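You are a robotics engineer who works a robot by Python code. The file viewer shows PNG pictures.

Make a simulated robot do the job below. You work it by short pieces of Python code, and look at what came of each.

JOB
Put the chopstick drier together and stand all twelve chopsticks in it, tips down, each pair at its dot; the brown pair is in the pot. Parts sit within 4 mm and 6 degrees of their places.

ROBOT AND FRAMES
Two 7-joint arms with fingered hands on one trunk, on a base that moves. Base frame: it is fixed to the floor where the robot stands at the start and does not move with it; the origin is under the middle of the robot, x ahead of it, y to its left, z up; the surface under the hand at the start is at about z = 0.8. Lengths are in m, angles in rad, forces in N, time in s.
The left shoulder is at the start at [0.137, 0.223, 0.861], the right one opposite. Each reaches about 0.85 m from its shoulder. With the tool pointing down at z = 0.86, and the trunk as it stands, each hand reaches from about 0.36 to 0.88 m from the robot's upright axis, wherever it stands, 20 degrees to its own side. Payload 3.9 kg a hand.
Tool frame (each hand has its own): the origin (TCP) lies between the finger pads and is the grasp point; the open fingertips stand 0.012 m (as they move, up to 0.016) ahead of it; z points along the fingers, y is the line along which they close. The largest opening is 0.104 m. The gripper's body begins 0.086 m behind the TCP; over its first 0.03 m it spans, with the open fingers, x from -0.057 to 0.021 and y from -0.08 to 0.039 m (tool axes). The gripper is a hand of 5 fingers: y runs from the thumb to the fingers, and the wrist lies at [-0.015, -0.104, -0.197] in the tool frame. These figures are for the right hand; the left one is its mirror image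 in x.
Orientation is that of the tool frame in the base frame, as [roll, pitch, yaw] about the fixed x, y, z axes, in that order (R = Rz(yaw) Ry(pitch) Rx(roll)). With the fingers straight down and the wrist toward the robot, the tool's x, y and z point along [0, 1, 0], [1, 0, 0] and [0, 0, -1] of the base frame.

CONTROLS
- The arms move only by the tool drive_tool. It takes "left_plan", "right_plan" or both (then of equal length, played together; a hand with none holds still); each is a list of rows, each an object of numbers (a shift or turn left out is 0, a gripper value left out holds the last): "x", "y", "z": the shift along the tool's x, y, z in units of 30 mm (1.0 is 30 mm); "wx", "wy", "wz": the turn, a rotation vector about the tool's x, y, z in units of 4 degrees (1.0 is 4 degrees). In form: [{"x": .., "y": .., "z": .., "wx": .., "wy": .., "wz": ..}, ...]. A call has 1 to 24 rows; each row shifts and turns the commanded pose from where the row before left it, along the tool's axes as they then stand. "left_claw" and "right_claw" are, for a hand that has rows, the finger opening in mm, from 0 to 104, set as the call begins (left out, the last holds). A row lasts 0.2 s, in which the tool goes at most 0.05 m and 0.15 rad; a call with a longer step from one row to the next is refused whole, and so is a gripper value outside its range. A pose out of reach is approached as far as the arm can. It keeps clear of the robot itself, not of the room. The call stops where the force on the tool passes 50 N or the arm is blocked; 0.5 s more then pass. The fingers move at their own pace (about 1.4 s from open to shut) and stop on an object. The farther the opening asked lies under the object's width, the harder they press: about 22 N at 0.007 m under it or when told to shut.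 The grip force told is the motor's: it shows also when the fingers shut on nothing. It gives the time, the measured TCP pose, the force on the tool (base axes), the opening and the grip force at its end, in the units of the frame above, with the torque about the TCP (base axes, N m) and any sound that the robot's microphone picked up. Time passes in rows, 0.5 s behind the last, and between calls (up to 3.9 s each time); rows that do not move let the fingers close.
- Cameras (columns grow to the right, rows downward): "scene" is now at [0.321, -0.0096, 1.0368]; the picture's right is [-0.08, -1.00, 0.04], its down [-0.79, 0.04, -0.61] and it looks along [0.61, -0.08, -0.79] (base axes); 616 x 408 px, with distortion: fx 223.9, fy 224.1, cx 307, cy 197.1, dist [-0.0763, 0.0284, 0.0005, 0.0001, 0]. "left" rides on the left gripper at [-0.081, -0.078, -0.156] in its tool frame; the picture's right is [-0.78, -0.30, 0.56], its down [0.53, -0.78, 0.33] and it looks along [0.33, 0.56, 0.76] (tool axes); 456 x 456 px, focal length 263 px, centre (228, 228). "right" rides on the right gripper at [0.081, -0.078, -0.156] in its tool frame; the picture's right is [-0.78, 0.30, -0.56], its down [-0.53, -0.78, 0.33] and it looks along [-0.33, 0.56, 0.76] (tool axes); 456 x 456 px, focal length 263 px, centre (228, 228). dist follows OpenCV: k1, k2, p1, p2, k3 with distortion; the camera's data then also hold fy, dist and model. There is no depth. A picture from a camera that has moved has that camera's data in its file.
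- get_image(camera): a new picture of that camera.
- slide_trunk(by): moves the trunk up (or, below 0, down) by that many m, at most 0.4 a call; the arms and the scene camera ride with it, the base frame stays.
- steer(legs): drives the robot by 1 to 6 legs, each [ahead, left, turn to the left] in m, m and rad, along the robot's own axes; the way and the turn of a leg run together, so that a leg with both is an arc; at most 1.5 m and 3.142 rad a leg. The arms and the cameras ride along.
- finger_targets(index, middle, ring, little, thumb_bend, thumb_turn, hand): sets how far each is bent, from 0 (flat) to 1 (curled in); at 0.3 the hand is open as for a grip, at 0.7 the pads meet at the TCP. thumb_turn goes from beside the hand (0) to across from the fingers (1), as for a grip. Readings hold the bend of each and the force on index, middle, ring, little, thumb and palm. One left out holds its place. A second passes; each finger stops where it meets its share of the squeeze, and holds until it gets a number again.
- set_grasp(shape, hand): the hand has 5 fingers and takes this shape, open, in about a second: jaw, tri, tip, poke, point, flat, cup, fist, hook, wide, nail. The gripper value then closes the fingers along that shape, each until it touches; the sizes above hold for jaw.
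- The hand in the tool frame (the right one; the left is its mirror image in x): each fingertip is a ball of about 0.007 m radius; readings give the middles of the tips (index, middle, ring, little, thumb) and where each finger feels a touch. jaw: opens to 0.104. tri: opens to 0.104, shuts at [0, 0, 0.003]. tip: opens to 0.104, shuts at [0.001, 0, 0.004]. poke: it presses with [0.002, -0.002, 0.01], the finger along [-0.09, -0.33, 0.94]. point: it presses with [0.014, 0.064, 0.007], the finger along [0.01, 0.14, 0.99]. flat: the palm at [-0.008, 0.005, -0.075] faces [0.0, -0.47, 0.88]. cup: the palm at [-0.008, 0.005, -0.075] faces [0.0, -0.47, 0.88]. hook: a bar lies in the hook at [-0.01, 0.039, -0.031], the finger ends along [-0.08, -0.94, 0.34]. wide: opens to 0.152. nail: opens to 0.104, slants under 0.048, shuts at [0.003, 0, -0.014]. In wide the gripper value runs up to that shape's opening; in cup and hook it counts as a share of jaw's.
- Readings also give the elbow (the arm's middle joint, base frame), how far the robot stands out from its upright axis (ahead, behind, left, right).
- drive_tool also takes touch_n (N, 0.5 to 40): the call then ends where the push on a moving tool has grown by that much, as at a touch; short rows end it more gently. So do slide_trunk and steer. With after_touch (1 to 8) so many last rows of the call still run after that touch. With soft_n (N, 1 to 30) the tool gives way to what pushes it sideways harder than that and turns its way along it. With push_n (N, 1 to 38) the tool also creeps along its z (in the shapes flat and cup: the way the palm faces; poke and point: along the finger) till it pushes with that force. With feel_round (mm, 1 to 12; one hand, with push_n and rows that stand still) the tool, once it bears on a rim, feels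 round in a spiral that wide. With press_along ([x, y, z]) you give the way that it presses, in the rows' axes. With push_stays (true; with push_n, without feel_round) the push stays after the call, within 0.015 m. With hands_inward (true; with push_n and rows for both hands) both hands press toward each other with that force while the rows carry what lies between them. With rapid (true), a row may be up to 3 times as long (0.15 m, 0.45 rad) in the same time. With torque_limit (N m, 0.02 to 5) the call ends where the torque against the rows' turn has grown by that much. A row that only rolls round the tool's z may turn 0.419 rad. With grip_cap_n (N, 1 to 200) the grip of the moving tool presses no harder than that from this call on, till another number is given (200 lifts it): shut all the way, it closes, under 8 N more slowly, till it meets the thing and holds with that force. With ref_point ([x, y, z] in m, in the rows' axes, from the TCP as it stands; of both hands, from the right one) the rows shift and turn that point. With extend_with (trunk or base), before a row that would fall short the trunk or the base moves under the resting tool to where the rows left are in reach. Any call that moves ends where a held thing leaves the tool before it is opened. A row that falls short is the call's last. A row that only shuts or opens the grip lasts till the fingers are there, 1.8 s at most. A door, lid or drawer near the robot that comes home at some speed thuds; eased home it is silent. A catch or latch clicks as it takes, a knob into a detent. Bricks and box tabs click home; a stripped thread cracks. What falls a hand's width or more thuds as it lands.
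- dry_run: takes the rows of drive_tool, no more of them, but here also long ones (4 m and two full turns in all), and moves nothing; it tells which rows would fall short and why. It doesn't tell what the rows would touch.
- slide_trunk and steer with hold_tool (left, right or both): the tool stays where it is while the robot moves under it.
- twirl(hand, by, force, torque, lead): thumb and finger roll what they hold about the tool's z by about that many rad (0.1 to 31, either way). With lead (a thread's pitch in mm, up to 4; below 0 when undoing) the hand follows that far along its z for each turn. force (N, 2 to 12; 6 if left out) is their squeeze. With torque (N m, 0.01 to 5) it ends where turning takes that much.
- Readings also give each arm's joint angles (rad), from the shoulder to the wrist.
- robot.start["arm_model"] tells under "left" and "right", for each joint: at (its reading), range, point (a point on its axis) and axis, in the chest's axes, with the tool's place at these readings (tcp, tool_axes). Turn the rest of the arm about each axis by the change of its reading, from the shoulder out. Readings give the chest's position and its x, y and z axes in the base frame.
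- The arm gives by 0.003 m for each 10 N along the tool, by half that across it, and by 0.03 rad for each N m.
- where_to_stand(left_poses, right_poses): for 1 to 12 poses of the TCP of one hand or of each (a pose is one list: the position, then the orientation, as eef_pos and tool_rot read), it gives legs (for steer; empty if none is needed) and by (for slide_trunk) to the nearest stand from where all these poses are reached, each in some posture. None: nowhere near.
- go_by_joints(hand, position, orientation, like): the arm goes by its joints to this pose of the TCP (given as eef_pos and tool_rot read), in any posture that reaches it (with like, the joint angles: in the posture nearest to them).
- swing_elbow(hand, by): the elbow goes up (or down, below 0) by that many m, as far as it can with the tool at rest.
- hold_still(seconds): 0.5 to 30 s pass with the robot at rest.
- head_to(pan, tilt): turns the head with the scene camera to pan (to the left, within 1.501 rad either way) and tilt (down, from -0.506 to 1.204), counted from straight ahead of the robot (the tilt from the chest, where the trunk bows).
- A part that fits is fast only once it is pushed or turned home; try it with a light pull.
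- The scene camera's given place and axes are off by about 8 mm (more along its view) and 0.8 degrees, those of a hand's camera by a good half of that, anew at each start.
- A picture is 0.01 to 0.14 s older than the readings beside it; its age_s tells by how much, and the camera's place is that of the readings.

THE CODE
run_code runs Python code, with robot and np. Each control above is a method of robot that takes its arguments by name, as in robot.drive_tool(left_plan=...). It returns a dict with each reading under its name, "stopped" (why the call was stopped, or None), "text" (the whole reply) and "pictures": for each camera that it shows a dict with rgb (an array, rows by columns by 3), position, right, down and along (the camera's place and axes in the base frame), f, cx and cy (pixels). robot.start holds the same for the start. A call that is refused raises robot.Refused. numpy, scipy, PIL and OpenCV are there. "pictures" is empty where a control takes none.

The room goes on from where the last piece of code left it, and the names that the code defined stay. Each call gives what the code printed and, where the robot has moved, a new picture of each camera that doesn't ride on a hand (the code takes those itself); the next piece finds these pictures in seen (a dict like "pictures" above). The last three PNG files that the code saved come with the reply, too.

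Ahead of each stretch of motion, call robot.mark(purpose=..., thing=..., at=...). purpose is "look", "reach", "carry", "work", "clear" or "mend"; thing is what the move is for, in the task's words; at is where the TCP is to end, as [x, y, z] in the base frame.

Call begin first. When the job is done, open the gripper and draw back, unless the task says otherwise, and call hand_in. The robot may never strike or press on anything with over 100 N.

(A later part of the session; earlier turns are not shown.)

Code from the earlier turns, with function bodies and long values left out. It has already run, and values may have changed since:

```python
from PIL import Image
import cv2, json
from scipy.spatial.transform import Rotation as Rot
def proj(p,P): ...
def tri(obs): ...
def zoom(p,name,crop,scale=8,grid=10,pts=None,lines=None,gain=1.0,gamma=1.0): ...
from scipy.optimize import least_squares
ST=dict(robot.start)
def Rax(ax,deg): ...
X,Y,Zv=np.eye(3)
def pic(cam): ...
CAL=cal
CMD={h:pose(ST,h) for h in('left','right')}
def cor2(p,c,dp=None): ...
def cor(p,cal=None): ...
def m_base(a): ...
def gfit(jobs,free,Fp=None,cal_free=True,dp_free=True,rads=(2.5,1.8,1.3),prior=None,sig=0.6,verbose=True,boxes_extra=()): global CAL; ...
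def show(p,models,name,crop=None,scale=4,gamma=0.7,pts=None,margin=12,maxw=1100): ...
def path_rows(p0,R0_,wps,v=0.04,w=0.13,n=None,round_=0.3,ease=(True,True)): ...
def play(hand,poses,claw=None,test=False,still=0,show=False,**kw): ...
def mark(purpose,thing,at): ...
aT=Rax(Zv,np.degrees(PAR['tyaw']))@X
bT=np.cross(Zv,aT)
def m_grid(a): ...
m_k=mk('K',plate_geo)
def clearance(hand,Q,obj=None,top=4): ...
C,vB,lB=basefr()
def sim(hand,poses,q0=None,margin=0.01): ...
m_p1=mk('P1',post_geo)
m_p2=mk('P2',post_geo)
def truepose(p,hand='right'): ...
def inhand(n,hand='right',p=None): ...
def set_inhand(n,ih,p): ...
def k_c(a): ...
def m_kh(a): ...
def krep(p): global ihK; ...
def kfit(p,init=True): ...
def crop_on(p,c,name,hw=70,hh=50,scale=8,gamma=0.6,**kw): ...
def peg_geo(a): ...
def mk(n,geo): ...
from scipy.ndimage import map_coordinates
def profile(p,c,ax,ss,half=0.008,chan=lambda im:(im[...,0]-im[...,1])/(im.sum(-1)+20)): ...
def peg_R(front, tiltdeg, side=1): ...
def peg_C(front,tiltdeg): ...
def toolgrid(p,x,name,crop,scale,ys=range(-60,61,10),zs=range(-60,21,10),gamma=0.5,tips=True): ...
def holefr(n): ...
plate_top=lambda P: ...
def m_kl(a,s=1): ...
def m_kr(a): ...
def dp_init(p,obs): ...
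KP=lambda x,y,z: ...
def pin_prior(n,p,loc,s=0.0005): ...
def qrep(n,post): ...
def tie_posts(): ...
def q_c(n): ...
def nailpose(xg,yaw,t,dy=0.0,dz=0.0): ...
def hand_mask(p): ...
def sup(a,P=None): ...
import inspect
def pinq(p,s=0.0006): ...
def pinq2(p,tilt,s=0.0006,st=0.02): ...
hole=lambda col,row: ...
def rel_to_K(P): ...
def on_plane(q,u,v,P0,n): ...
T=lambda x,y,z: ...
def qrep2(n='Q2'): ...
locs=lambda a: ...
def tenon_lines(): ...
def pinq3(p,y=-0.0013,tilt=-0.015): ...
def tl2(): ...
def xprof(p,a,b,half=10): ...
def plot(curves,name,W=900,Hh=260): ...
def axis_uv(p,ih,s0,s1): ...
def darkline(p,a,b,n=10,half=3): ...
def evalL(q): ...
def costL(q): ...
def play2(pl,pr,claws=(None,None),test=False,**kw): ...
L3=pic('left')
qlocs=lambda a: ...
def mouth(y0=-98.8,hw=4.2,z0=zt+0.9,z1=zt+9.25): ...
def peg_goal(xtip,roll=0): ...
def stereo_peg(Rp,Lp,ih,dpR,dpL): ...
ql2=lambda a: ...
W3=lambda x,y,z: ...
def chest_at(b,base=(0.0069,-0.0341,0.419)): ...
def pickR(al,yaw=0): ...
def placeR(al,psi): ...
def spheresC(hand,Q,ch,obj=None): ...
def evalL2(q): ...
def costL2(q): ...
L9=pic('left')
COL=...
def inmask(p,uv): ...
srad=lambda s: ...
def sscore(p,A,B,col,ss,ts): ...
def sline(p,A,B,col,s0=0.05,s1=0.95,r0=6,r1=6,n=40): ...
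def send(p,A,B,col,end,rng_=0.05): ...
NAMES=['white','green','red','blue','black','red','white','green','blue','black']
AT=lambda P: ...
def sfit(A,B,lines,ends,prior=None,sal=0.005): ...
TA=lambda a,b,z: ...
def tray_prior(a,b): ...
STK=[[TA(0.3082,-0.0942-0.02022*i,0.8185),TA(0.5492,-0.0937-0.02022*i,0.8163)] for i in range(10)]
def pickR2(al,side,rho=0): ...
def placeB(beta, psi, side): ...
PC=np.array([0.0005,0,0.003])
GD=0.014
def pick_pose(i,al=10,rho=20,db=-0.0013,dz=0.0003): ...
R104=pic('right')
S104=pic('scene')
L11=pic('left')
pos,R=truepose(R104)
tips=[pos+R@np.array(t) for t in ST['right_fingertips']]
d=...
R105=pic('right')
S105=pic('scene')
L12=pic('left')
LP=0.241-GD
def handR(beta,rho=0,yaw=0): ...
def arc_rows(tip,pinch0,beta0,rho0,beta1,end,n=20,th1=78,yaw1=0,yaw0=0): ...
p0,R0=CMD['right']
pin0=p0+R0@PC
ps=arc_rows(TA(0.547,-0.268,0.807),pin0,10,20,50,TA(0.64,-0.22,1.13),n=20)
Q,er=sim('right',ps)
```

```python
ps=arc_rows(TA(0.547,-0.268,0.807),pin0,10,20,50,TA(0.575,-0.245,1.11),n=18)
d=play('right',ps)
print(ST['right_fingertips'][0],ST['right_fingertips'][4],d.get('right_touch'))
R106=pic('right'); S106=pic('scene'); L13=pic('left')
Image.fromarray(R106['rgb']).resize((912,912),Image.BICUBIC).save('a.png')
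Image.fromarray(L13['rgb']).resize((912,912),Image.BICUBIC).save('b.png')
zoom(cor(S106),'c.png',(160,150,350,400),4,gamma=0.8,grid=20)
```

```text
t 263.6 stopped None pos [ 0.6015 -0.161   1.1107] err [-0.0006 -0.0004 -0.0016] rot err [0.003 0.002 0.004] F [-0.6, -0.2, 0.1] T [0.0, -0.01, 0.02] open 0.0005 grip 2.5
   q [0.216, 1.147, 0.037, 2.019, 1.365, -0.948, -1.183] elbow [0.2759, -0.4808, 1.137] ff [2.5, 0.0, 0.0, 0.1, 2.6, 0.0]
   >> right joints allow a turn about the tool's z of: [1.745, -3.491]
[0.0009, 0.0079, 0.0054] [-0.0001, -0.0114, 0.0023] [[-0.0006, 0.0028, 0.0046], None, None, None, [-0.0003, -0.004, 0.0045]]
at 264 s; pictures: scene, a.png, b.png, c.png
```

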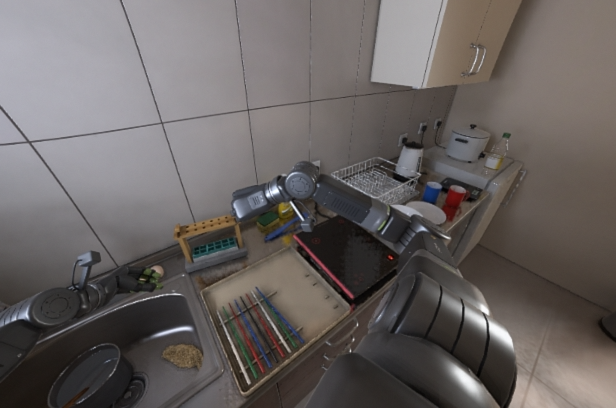

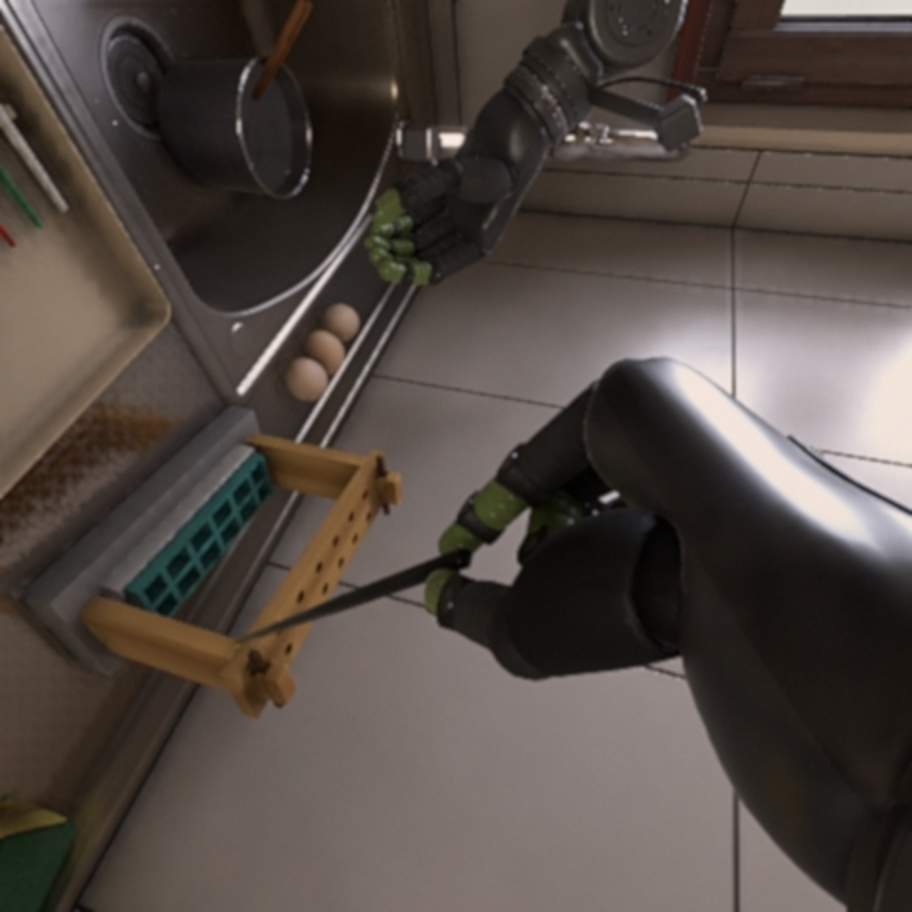

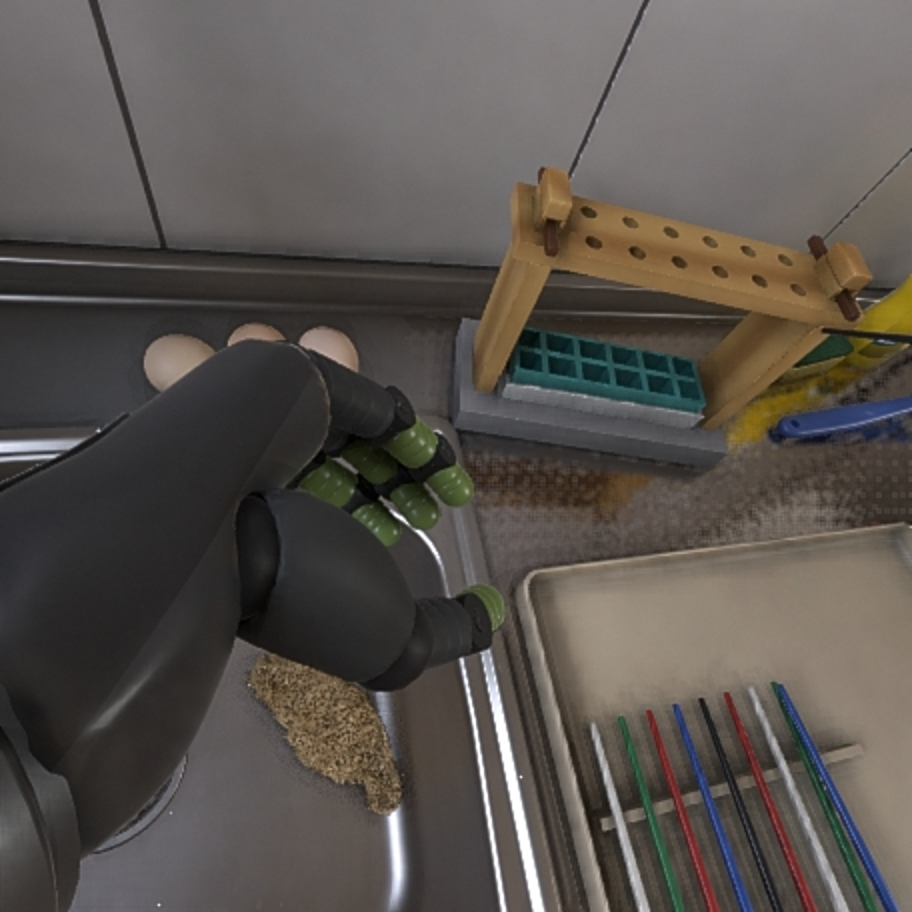

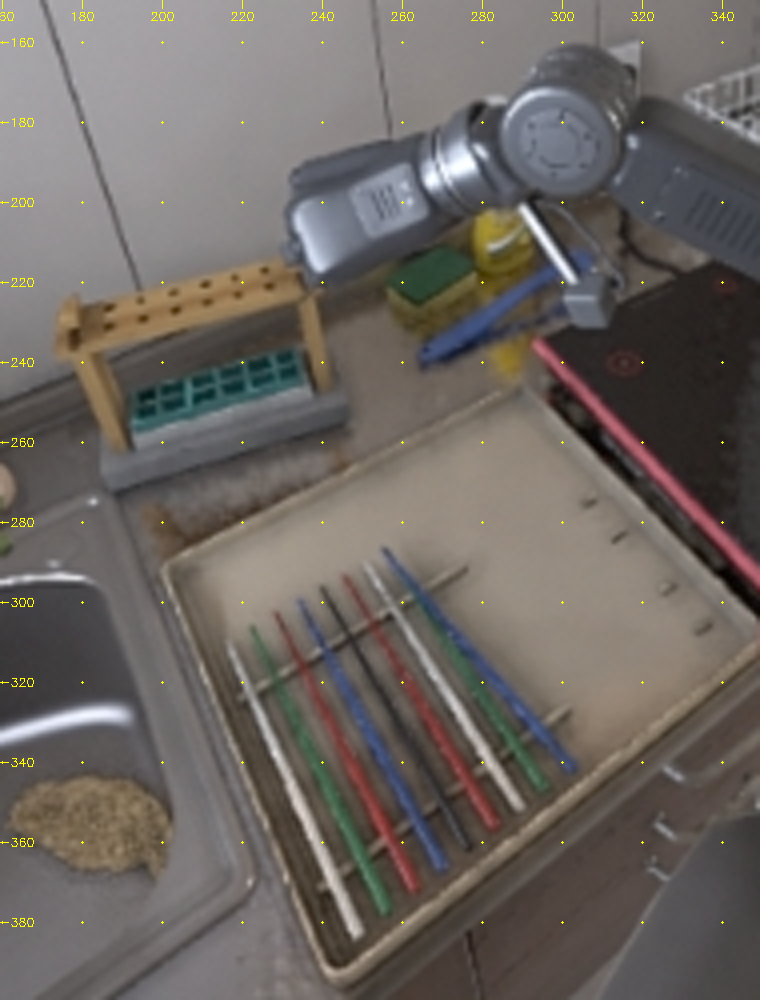

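```python
L13['dp']=L9['dp'].copy(); L13['masks']=[L3['masks'][0]]
HM_T=[(218,272),(236,246),(292,190),(315,175),(456,170),(456,456),(400,456),(338,328),(262,342),(212,306),(211,290),(222,284)]
R106['masks']=[HM_T]
gfit([(R106,[m_k,m_kh,m_base,m_grid,m_p1,m_p2])],[],cal_free=False,dp_free=True,rads=(3,2,1.2))
P,r=tri([(cor(R106),118.7,320.3),(cor(L13),411.3,165.3)]); pos,R=truepose(R106); pin=pos+R@np.array([0,-0.001,0.0045])
print(P,AT(P),r,np.linalg.norm(P-pin),'dir',AT((P-pin)/np.linalg.norm(P-pin)),'tool',R.T@(P-pin),'rel K',rel_to_K(P))
show(R106,[m_k,m_kh,m_base,m_grid],'a.png',(0,190,260,380),4)
```

```text
edges n/median|r| [(441, 0.28)]
dp [[0.3, -0.9, 0.1, 2.3, -2.9, 1.6]]
[ 0.7715 -0.1529  0.9532] [ 0.7417 -0.2616  0.9532] [array([0., 0.]), array([-0.,  0.])] 0.2286991862737195 dir [ 0.7239 -0.0683 -0.6865] tool [ 0.0141 -0.0172  0.2276] rel K [-30.2 -93.8  -6.1]
at 264 s; pictures: a.png
```

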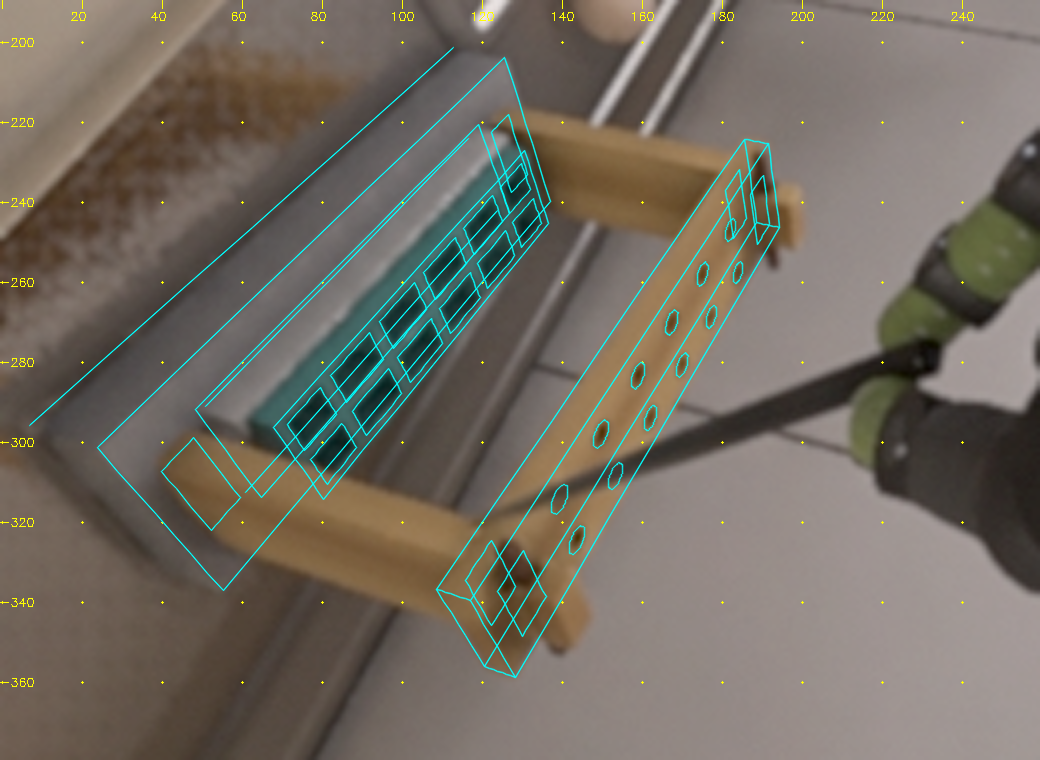

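```python
YB=np.degrees(np.arctan2(vB[1],vB[0]))-8.2; print(YB)
p0,R0=CMD['right']; Rg=handR(50,0,YB); H2=hole(2,1)
pe=H2-0.15*vB; pe[2]=1.215
wp=[(p0-0.014*aT+0.006*bT+0.004*Zv,R0),(p0-0.012*aT+0.02*bT+0.04*Zv,R0),(pe-Rg@PC,Rg)]
ps=path_rows(p0,R0,wp,v=[0.006,0.015,0.025]); print(len(ps)); Q,er=sim('right',ps); print(Q[-1].round(2),er.max())
d=play('right',ps,grip_cap_n=1.3)
print(ST['right_fingertips'][0],ST['right_fingertips'][4],d.get('right_touch'))
R107=pic('right'); S107=pic('scene'); L14=pic('left')
Image.fromarray(R107['rgb']).resize((912,912),Image.BICUBIC).save('a.png')
Image.fromarray(L14['rgb']).resize((912,912),Image.BICUBIC).save('b.png')
```

```text
-12.817466969271754
14
[ 1.08  0.72 -0.51  1.75  0.87 -1.33 -0.78] 4.043420193380937e-14
t 266.8 stopped None pos [ 0.6736 -0.0365  1.2192] err [0.0013 0.0001 0.0019] rot err [ 0.001 -0.     0.004] F [-0.4, -0.3, 0.2] T [-0.01, -0.01, -0.02] open 0.0026 grip 1.7
   q [1.075, 0.731, -0.506, 1.761, 0.876, -1.332, -0.782] elbow [0.4033, -0.3303, 1.1588] ff [1.6, 0.0, 0.0, 0.0, 1.7, 0.0]
   >> right joints allow a turn about the tool's z of: [4.538, -2.967]
[0.0009, 0.0079, 0.0054] [-0.0001, -0.0114, 0.0023] [[0.0009, 0.0031, 0.0036], None, None, None, [-0.0002, -0.0038, 0.0028]]
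at 267 s; pictures: scene, a.png, b.png
```

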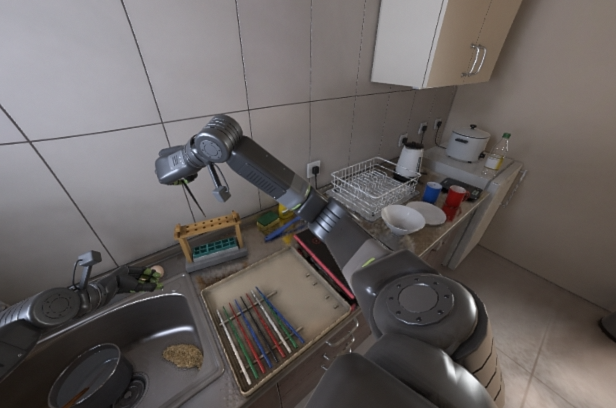

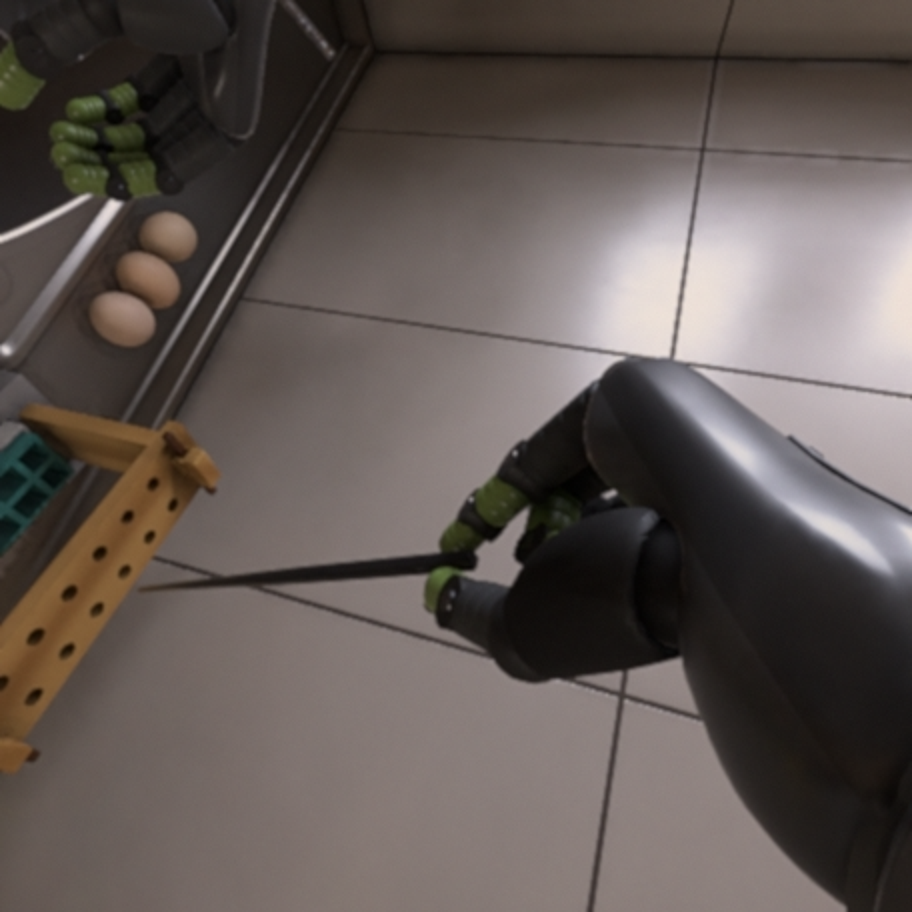

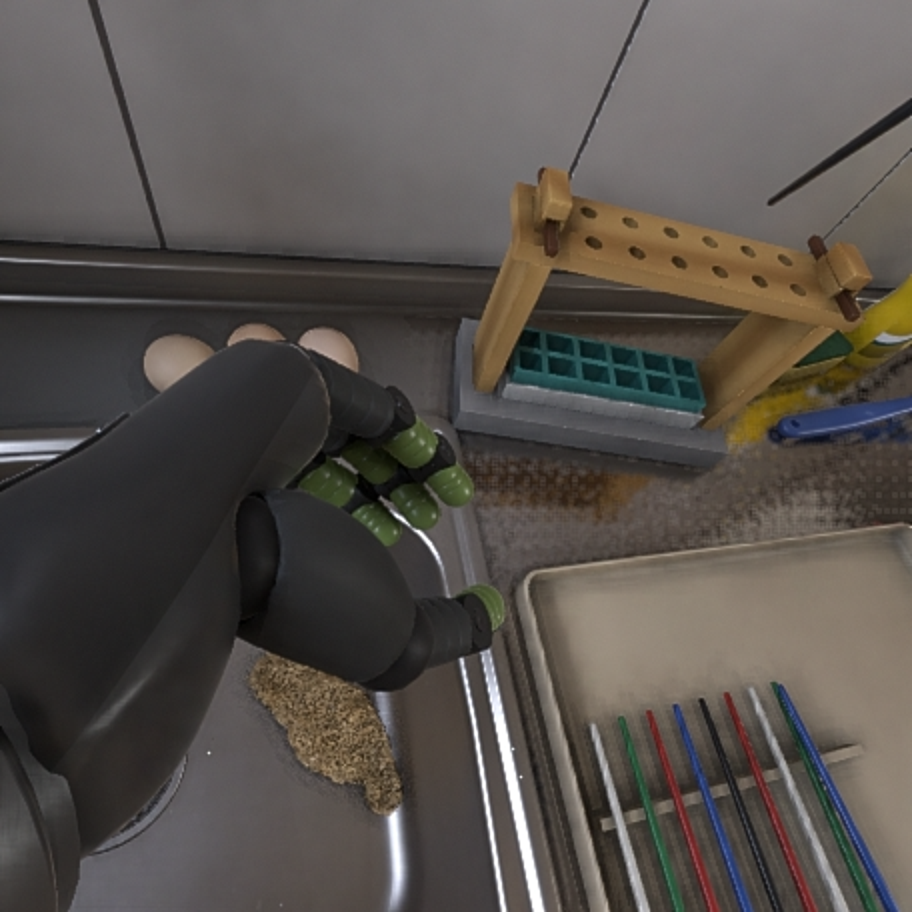

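```python
DRIER=[m_k,m_kh,m_base,m_grid,m_p1,m_p2]
def stick_score(p,pin,dirs,col,ss=np.linspace(0.12,0.97,22)):
    q=cor(p); P=pin+LP*ss[None,:,None]*dirs[:,None]; n=len(dirs); uv=proj(q,P.reshape(-1,3)); tn=proj(q,(P+0.001*dirs[:,None]).reshape(-1,3))-uv
    tn/=np.linalg.norm(tn,axis=1)[:,None]; nn=np.stack([-tn[:,1],tn[:,0]],1); dep=(P.reshape(-1,3)-q['position'])@np.array(q['along'])
    hw=np.maximum(np.tile(srad(ss),n)*p['f']/np.maximum(dep,0.05)*1.1,0.6); im=cv2.GaussianBlur(p['rgb'].astype(np.float32),(0,0),0.8)
    H,W=im.shape[:2]; mk_=np.zeros((H,W),np.uint8)
    for poly in p.get('masks',[]): cv2.fillPoly(mk_,[np.array(poly,np.int32)],1)
    ok=(dep>0.05)&(uv[:,0]>2)&(uv[:,1]>2)&(uv[:,0]<W-3)&(uv[:,1]<H-3); iu=np.clip(uv.round().astype(int),0,[W-1,H-1]); ok&=mk_[iu[:,1],iu[:,0]]==0
    g=lambda xy:np.stack([map_coordinates(im[...,c],[xy[:,1],xy[:,0]],order=1,mode='nearest') for c in range(3)],-1)
    inn=g(uv); c=np.array(COL[col],float); sc=[]
    for sg in(-1,1):
        fl=g(uv+sg*(hw+2)[:,None]*nn); uc=c-fl; uc/=np.linalg.norm(uc,axis=-1,keepdims=True)+10; sc.append(((inn-fl)*uc).sum(-1))
    S=np.minimum(*sc); S=np.sign(S)*np.sqrt(np.abs(S)); return (S*ok).reshape(n,-1).sum(1)
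def reg(p,dp0,rads=(2.5,1.5,1.2),verbose=False):
    p['dp']=np.array(dp0).copy(); gfit([(p,DRIER)],[],cal_free=False,dp_free=True,rads=rads,verbose=verbose)
def meas(col,phi=(-15,55),lat=(-12,12),show_=True,Rp=None,Lp=None,dpR=None):
    Rp=Rp or pic('right'); Lp=Lp or pic('left'); Rp['masks']=[HM_T]; Lp['masks']=[L3['masks'][0]]
    reg(Lp,L9['dp'],(1.5,1.2)); reg(Rp,np.zeros(6) if dpR is None else dpR,(3,2,1.2))
    pos,R=truepose(Rp); ft=np.array(Rp['st']['right_fingertips']); pc=(ft[0]+ft[4])/2+[0,0.0005,0]; pin=pos+R@pc
    yh=R[:,1].copy(); yh[2]=0; yh/=np.linalg.norm(yh); fw=np.cross(yh,Zv)
    g=np.radians(np.array([(a,b) for a in np.arange(phi[0],phi[1],0.6) for b in np.arange(lat[0],lat[1],0.4)]))
    dirs=np.cos(g[:,1:2])*(np.sin(g[:,0:1])*fw-np.cos(g[:,0:1])*Zv)+np.sin(g[:,1:2])*yh
    sR=stick_score(Rp,pin,dirs,col); sL=stick_score(Lp,pin,dirs,col); k=(sR+sL).argmax(); e=dirs[k]
    A,B=pin-GD*e,pin+LP*e
    def pr(a,b):
        ee=(b-a)/np.linalg.norm(b-a); r=pin-a; return list((r-ee*(r@ee))/0.0012)+[(r@ee-GD)/0.0025,(np.linalg.norm(b-a)-0.241)/0.0005]
    for it,rr in enumerate((3,1.5)):
        ls=[m for m in(sline(Rp,A,B,col,s0=0.15,s1=0.98,r0=rr,r1=rr),sline(Lp,A,B,col,s0=0.5,s1=0.98,r0=rr+2,r1=rr)) if m]
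        es=[m for m in(send(p,A,B,col,1,0.04) for p in(Rp,Lp)) if m] if it else []
        A,B=sfit(A,B,ls,es,prior=pr)
    e=(B-A)/np.linalg.norm(B-A)
    out=dict(A=A,B=B,e=e,ihA=R.T@(A-pos),ihB=R.T@(B-pos),Rp=Rp,Lp=Lp,pos=pos,R=R,gd=(pin-A)@e)
    print('tip K',rel_to_K(B)-[0,0,6.2],'phi %.1f lat %.1f'%(np.degrees(np.arctan2(e@vB,-e[2])),np.degrees(np.arcsin(e@lB))),'gd %.1f'%(out['gd']*1e3),'ih tip',(out['ihB']*1e3).round(1),'scores',sR[k].round(),sL[k].round(),'ends',[(m['p']['cam'][0],round(m['ds']*241,1)) for m in es],'res',np.abs(sfit.r).max().round(1),'dpR',(Rp['dp']*1e3).round(1))
    if show_: showtip(out)
    return out
def showtip(o,extra=None,name='a.png'):
    ims=[]
    for p in(o['Rp'],o['Lp']):
        uv=proj(cor(p),o['B'])[0]; c=np.clip(uv.round().astype(int),50,405); cr=(c[0]-50,c[1]-50,c[0]+50,c[1]+50)
        ims.append(zoom(cor(p),None,cr,6,gamma=0.7,grid=0,pts=[o['A']+s*(o['B']-o['A']) for s in(0.6,0.7,0.8,0.9,1.0)]+[hole(c_,r_) for c_ in range(6) for r_ in(1,-1)]+list(extra or [])))
    Image.fromarray(np.concatenate(ims,1)).save(name)
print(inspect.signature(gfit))
o=meas('black',Rp=R107,Lp=L14)
P,r=tri([(cor(R107),69.5,294.7),(cor(L14),384.3,101.7)]); print(rel_to_K(P)-[0,0,6.2],r)
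```

```text
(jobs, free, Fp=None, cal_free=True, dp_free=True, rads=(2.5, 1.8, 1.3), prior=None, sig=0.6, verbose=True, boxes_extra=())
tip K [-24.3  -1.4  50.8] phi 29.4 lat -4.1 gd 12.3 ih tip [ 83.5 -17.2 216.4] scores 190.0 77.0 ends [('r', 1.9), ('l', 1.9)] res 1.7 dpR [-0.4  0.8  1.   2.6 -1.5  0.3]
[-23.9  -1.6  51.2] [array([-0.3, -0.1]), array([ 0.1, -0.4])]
at 267 s; pictures: a.png
```

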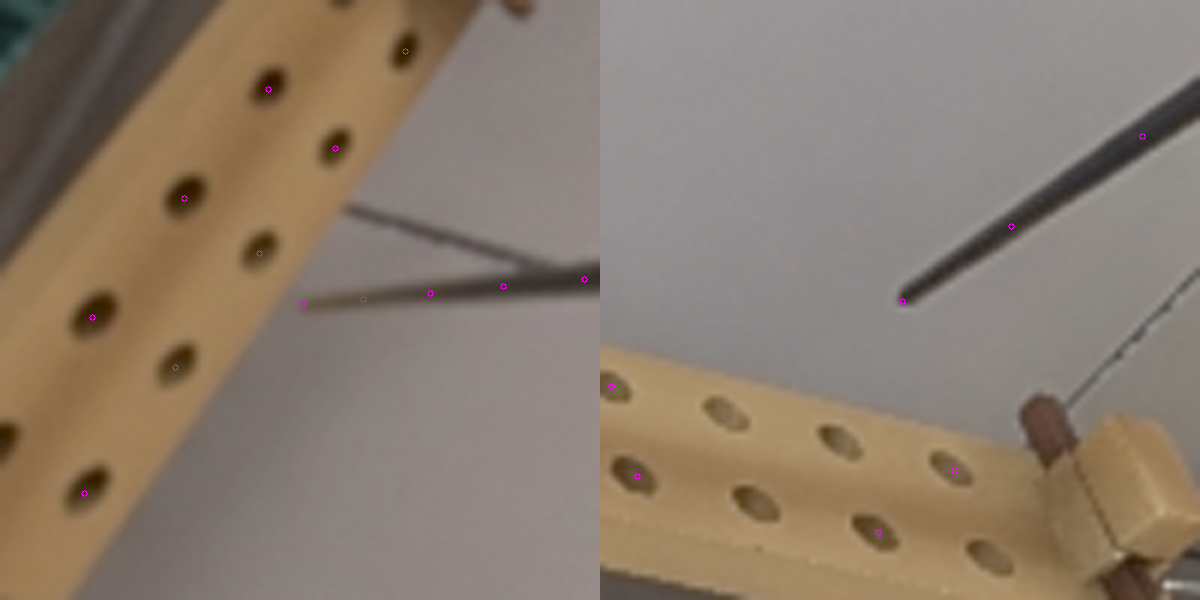

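```python
def aim(o,R_new,tip_goal):
    """commanded pose that puts the measured tip at tip_goal with commanded orientation R_new"""
    pc,Rc=CMD['right']; dR=R_new@Rc.T
    return pc+(tip_goal-dR@(o['B']-o['pos']))-o['pos'],R_new
Rg=handR(35,0,YB); Rg=Rax(vB,2.0)@Rg
e=Rg@CMD['right'][1].T@o['e']; print(e@vB,e@lB)
g=aim(o,Rg,H2-0.012*e)
ps=path_rows(*CMD['right'],[g],n=8); Q,er=sim('right',ps); print(Q[-1].round(2),er.max())
tipp=np.array([rel_to_K(p+R@o['ihB']) for p,R in ps]); print(tipp[:,2]-6.2)
mark('carry','black chopstick',g[0])
d=play('right',ps,still=1)
o=meas('black',phi=(0,30),dpR=o['Rp']['dp']); print('hole',rel_to_K(H2),ST['right_finger forces'])
```

```text
0.24884933412939592 -0.03768463122402183
[ 1.31  0.55 -0.52  1.08  1.04 -1.32 -1.07] 1.1169418861768052e-15
[45.3 39.4 32.4 25.9 19.7 13.9 10.7  9.4]
t 268.7 stopped None pos [ 0.7651 -0.0371  1.2001] err [ 0.0007 -0.0013 -0.001 ] rot err [-0.002 -0.     0.004] F [0.9, -0.4, 0.2] T [0.0, 0.03, -0.02] open 0.0026 grip 1.3
   q [1.304, 0.56, -0.52, 1.093, 1.045, -1.325, -1.068] elbow [0.4307, -0.2644, 1.2046] ff [1.8, 0.0, 0.0, 0.0, 1.6, 0.0]
   >> right joints allow a turn about the tool's z of: [3.142, -0.698]
tip K [18.5 13.2 11.5] phi 16.3 lat -2.2 gd 11.8 ih tip [ 76.1 -17.1 219.7] scores 168.0 156.0 ends [('r', 4.8), ('l', 2.2)] res 1.5 dpR [ 0.2  0.4  0.2  1.9 -2.9 -0.7]
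hole [13.9 14.1  6.2] [1.8, 0.0, 0.0, 0.0, 1.6, 0.0]
at 269 s; pictures: scene, a.png
```

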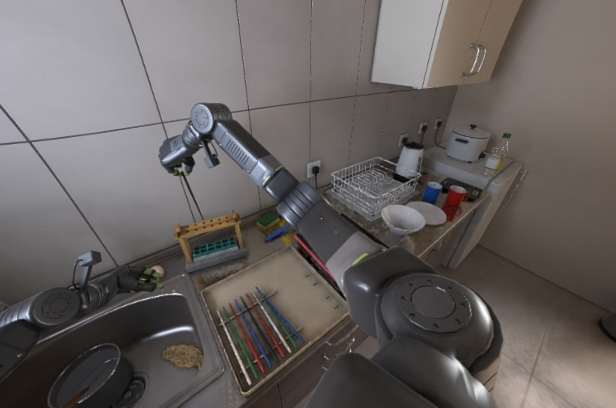

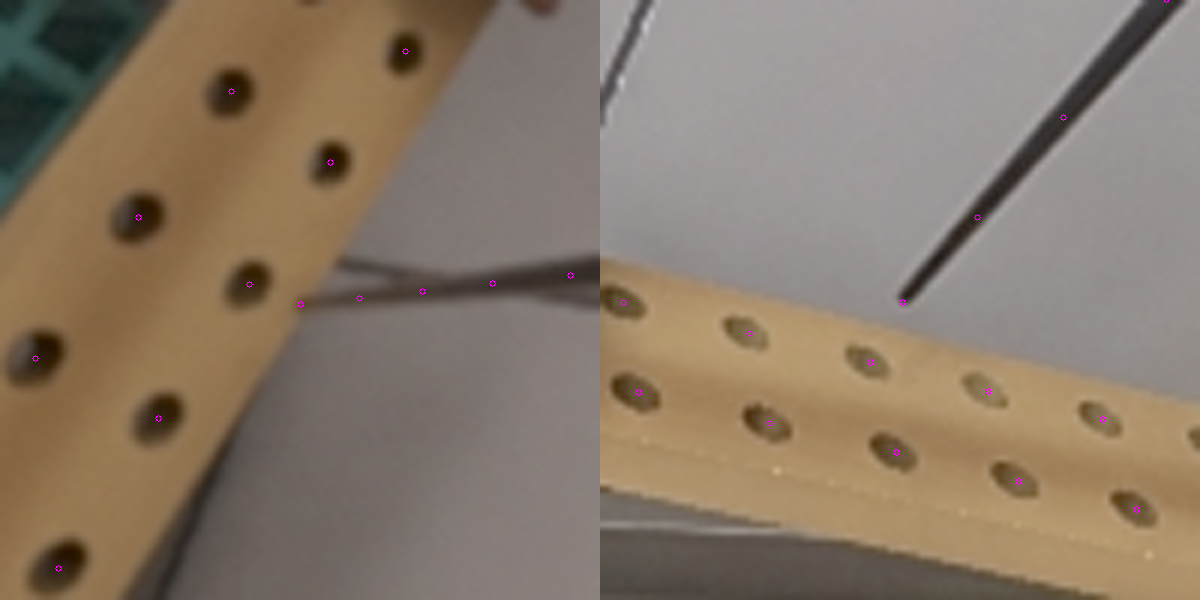

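```python
def entry_rows(o,Hh,depth=0.016):
    pc,Rc=CMD['right']; e=o['e']; ent=Hh-0.004*(e/(-e[2]))*[1,1,0]   # aim so that it is centred 4 mm down in the plate
    h=o['B'][2]-Hh[2]; tip=lambda z:ent+e/(-e[2])*(-z)
    dv=np.linalg.norm((tip(h)-o['B'])); hs=[h-0.15*(h-0.004),0.004+0.45*(h-0.004),0.004] if dv>0.004 else [0.004+0.6*(h-0.004),0.004]
    fs=[0.4,0.85,1.0] if dv>0.004 else [0.7,1.0]
    T_=[tip(z)-(1-f)*(tip(h)-o['B']) for z,f in zip(hs,fs)]+[tip(z) for z in(0.001,-0.004,-depth)]
    return [(pc+t-o['B'],Rc) for t in T_]
ps=entry_rows(o,H2); print(np.array([rel_to_K(o['B']+p-CMD['right'][0]) for p,R in ps])-[0,0,6.2])
mark('carry','black chopstick',H2+0.09*Zv)
d=play('right',ps)
R108=pic('right'); L15=pic('left'); R108['masks']=[HM_T]; L15['masks']=[L3['masks'][0]]; reg(R108,o['Rp']['dp']); reg(L15,L9['dp'])
pos,R=truepose(R108); o2=dict(Rp=R108,Lp=L15,A=pos+R@o['ihA'],B=pos+R@o['ihB']); showtip(o2); print(rel_to_K(o2['B'])-[0,0,6.2])
```

```text
[[ 15.2  13.8  10.4]
 [ 12.   14.3   7.4]
 [ 11.6  14.4   4. ]
 [ 12.5  14.3   1. ]
 [ 13.9  14.1  -4. ]
 [ 17.4  13.5 -16. ]]
t 270.5 stopped None pos [ 0.764  -0.035   1.1735] err [ 0.0005  0.0003 -0.0001] rot err [-0.003 -0.     0.001] F [1.2, 0.6, -0.2] T [0.0, 0.0, 0.0] open 0.0026 grip 1.4
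   q [1.236, 0.571, -0.517, 1.131, 1.04, -1.283, -1.063] elbow [0.4288, -0.2694, 1.1872] ff [1.7, 0.0, 0.0, 0.0, 1.8, 0.0]
   >> right joints allow a turn about the tool's z of: [3.142, -0.698]
[ 17.9  14.4 -15.6]
at 270 s; pictures: scene, a.png
```

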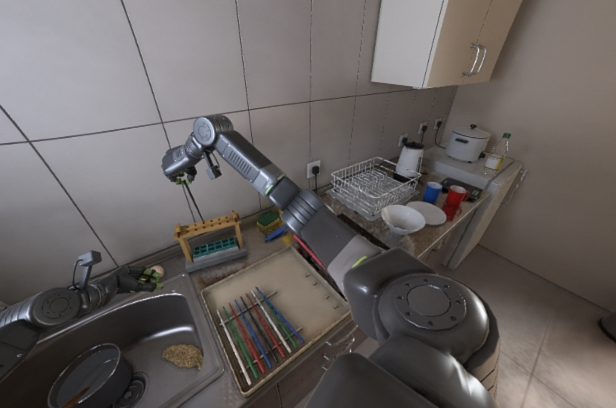

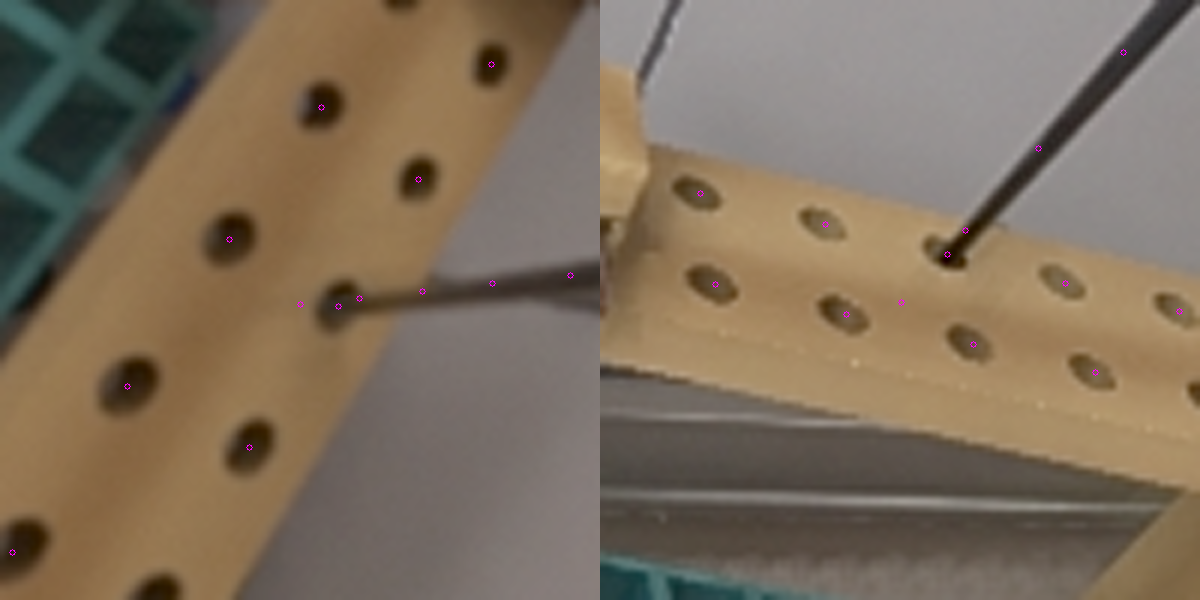

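```python
def down_rows(o,col,row_,start,tipz=0.8265,beta=33,n=11):
    Hh=hole(col,row_); pc,Rc=start; off=CMD0[0]-o['pos']           # command minus true
    lp=0.241-o['gd']; ihP=o['ihA']+(o['ihB']-o['ihA'])*o['gd']/0.241
    P0=pc-off+(Rc@CMD0[1].T@o['R'])@ihP
    latd=np.degrees(np.arcsin((Rc@CMD0[1].T@o['e'])@lB)); b0=np.degrees(np.arctan2(Rc[:,2]@vB,-Rc[2,2]))
    R1=Rax(vB,-latd)@Rax(lB,b0-beta)@Rc
    xy=Hh+(0.006 if row_==1 else 0.0025)*vB+{0:0.002,5:-0.002}.get(col,0)*lB
    z1=0.875+lp; z2=tipz+lp; out=[]
    wt=np.ones(n); wt[0]=0.7; wt[-3:]=[0.8,0.5,0.2]; zs=P0[2]+(z2-P0[2])*np.cumsum(wt)/wt.sum()
    for z in zs:
        f=np.clip((P0[2]-z)/(P0[2]-z1),0,1); f=1-(1-f)**1.6
        # keep the stick through the hole: its slant falls to zero
        s0=(P0-xy)[:2]/(P0[2]-Hh[2]); P=np.r_[xy[:2]+s0*(1-f)*(z-Hh[2]),z]
        R=Rot.from_rotvec(f*Rot.from_matrix(R1@Rc.T).as_rotvec()).as_matrix()@Rc
        out.append((P+off-(R@CMD0[1].T@o['R'])@ihP,R))
    return out
CMD0=g
ps=down_rows(o,2,1,CMD['right']); Q,er=sim('right',ps); print(Q[::2].round(2),er.max())
print(np.array([rel_to_K(p+R@PC) for p,R in ps])-[0,0,6.2])
play('right',ps,test=True)
```

```text
[[ 1.26  0.54 -0.51  1.01  1.06 -1.25 -1.14]
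 [ 1.32  0.49 -0.5   0.75  1.09 -1.17 -1.31]
 [ 1.36  0.44 -0.49  0.55  1.12 -1.11 -1.45]
 [ 1.32  0.43 -0.48  0.53  1.14 -1.07 -1.48]
 [ 1.29  0.43 -0.47  0.52  1.15 -1.04 -1.51]
 [ 1.28  0.43 -0.47  0.51  1.15 -1.03 -1.53]] 4.8719527724198894e-11
[[-29.3  21.7 196.2]
 [-10.5  19.3 183.7]
 [  3.8  17.4 171.2]
 [ 14.   16.1 158.7]
 [ 20.1  15.3 146.3]
 [ 21.5  15.  133.8]
 [ 21.5  15.  121.4]
 [ 21.4  14.9 109. ]
 [ 21.4  14.9  99. ]
 [ 21.3  14.9  92.8]
 [ 21.3  14.9  90.3]]
11 rows: every row is in reach
at 270 s; pictures: scene
```

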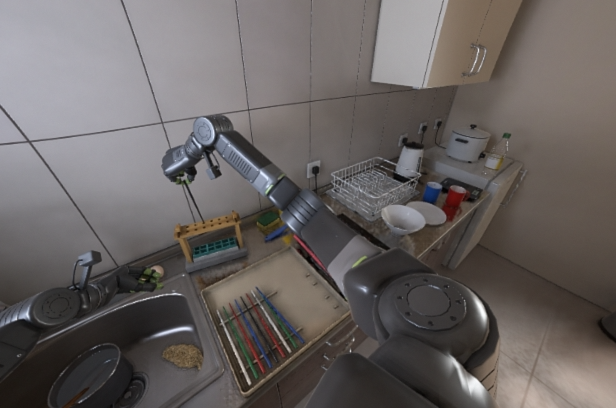

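```python
ps=down_rows(o,2,1,CMD['right'],beta=35)
d=play('right',ps)
print(ST['right_fingertips'][0],ST['right_fingertips'][4],d.get('right_touch'))
R109=pic('right'); L16=pic('left'); S109=pic('scene')
zoom(cor(L16),'a.png',(220,0,456,240),4,gamma=0.8,grid=0)
zoom(cor(R109),'b.png',(0,150,300,400),3,gamma=0.6,grid=0)
```

```text
t 273.9 stopped None pos [ 0.829  -0.0495  1.0599] err [-0.0005 -0.0005  0.0006] rot err [-0.002  0.002  0.004] F [-0.3, -0.1, -0.7] T [0.02, 0.01, 0.02] open 0.0026 grip 1.4
   q [1.225, 0.45, -0.454, 0.62, 1.127, -1.019, -1.491] elbow [0.4279, -0.2379, 1.1792] ff [1.7, 0.1, 0.0, 0.1, 1.7, 0.1]
   >> right joints allow a turn about the tool's z of: [2.618, -0.175]
[0.0009, 0.0079, 0.0054] [-0.0001, -0.0114, 0.0023] [[0.0011, 0.0034, 0.0039], None, None, None, [0.0002, -0.0041, 0.0034]]
at 274 s; pictures: scene, a.png, b.png
```

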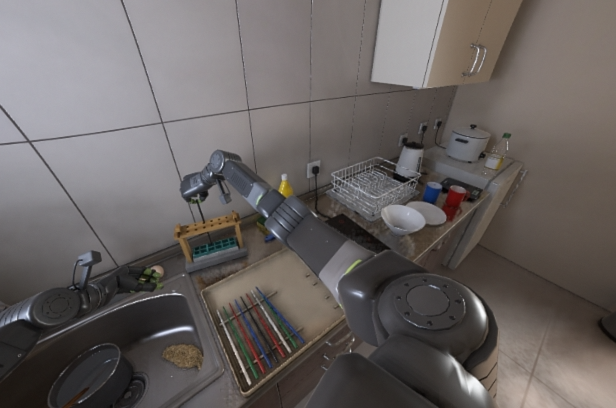

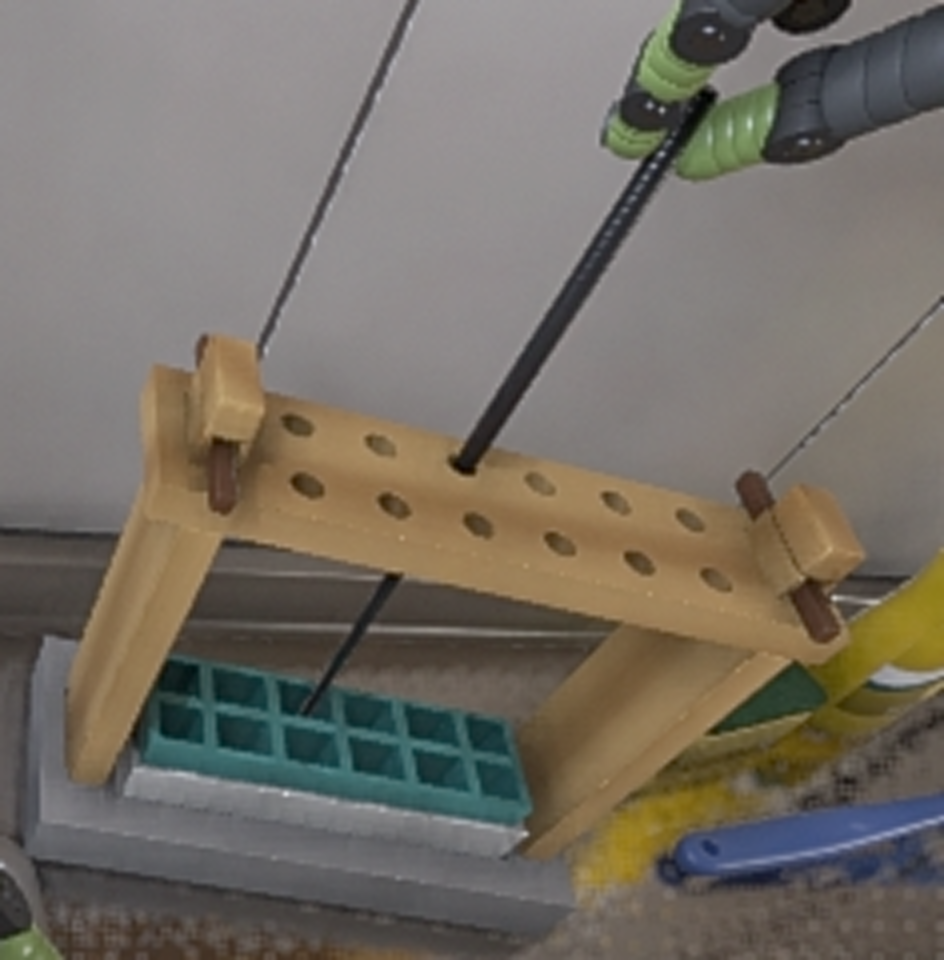

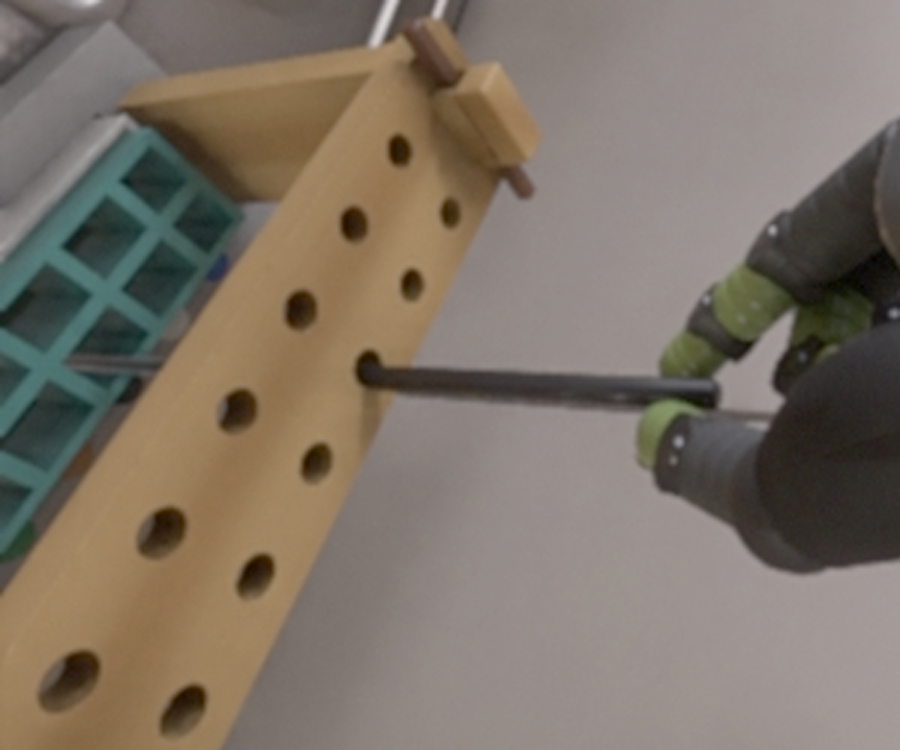

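```python
def tray_meas(i,pics,r=4,verbose=True):
    A,B=STK[i]; col=NAMES[i]
    pr=lambda a,b:[(a[2]-0.8187)/0.0007,(b[2]-0.8167)/0.003,(np.linalg.norm(b-a)-0.241)/0.001]
    for it,rr in enumerate((r,1.5)):
        ls=[]
        for p in pics:
            k=2.5 if p['cam']=='left' else (0.8 if p['cam']=='scene' else 2.0)
            m=sline(p,A,B,col,s0=0.6 if p['cam']=='left' else 0.02,s1=0.97,r0=max(1.5,rr*k*(0.6 if it==0 else 0.4)),r1=max(1.5,rr*k*(1 if it==0 else 0.4)))
            if m: m['sig']=0.5 if p['cam']=='scene' else 0.35; ls.append(m)
        es=[m for m in(send(p,A,B,col,e,0.035) for p in pics for e in(0,1)) if m] if it else []
        for m in es: m['sig']=1.5 if m['p']['cam']=='scene' else 0.7
        A,B=sfit(A,B,ls,es,prior=pr)
    STK[i]=[A,B]
    if verbose: print(col,AT(A),AT(B),[(m['p']['cam'][0],round(m['score'],1)) for m in ls],[(m['p']['cam'][0],m['end'],round(m['ds']*241,1)) for m in es],'res',np.abs(sfit.r).max().round(1))
def regS(S):
    S['dp']=SDP.copy(); S['masks']=[]
# scene camera offset from the undisturbed sticks
def fitS(S,idx):
    S['dp']=np.zeros(6); obs=[(i,sline(S,*STK[i],NAMES[i],r0=2,r1=2)) for i in idx]
    def res(x):
        q=cor2(S,CAL['scene'],x); r=[]
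        for i,m in obs:
            e=proj(q,STK[i]); t=e[1]-e[0]; t/=np.linalg.norm(t); e=proj(q,[STK[i][0]+s*(STK[i][1]-STK[i][0]) for s in m['s']]); r+=list(np.cross(t,m['uv']-e)/0.2)
        return np.r_[r,x/np.array([.001]*3+[.002]*3)]
    return least_squares(res,np.zeros(6),x_scale=0.001).x
SDP=fitS(S109,[0,1,2,3,5,6]); print(SDP*1e3); regS(S109)
L16['masks']=[L3['masks'][0]]; reg(L16,L9['dp'],(1.5,1.2))
STK[8]=[TA(0.308,-0.260,0.8185),TA(0.549,-0.237,0.819)]
tray_meas(8,[S109,L16],r=2); tray_meas(7,[S109,L16],r=1)
zoom(cor(S109),'a.png',(240,270,320,360),10,gamma=0.8,grid=0,pts=[STK[i][0]+s*(STK[i][1]-STK[i][0]) for i in(7,8) for s in np.linspace(0,1,6)])
zoom(cor(L16),'b.png',(360,320,456,456),7,gamma=0.8,grid=0,pts=[STK[i][0]+s*(STK[i][1]-STK[i][0]) for i in(7,8) for s in np.linspace(0,1,11)])
```

```text
[ 0.0744 -0.6634  0.6896 -2.0096 -0.9422  1.6657]
blue [ 0.3081 -0.2576  0.8185] [ 0.5477 -0.2332  0.8209] [('s', 3.2), ('l', 4.9)] [('s', 0, 2.1), ('s', 1, 6.5), ('l', 1, -0.8)] res 1.4
green [ 0.3086 -0.2336  0.8185] [ 0.5494 -0.2344  0.8157] [('s', 2.4), ('l', 3.5)] [('s', 0, 3.6), ('l', 1, 0.2)] res 1.2
at 274 s; pictures: a.png, b.png
```

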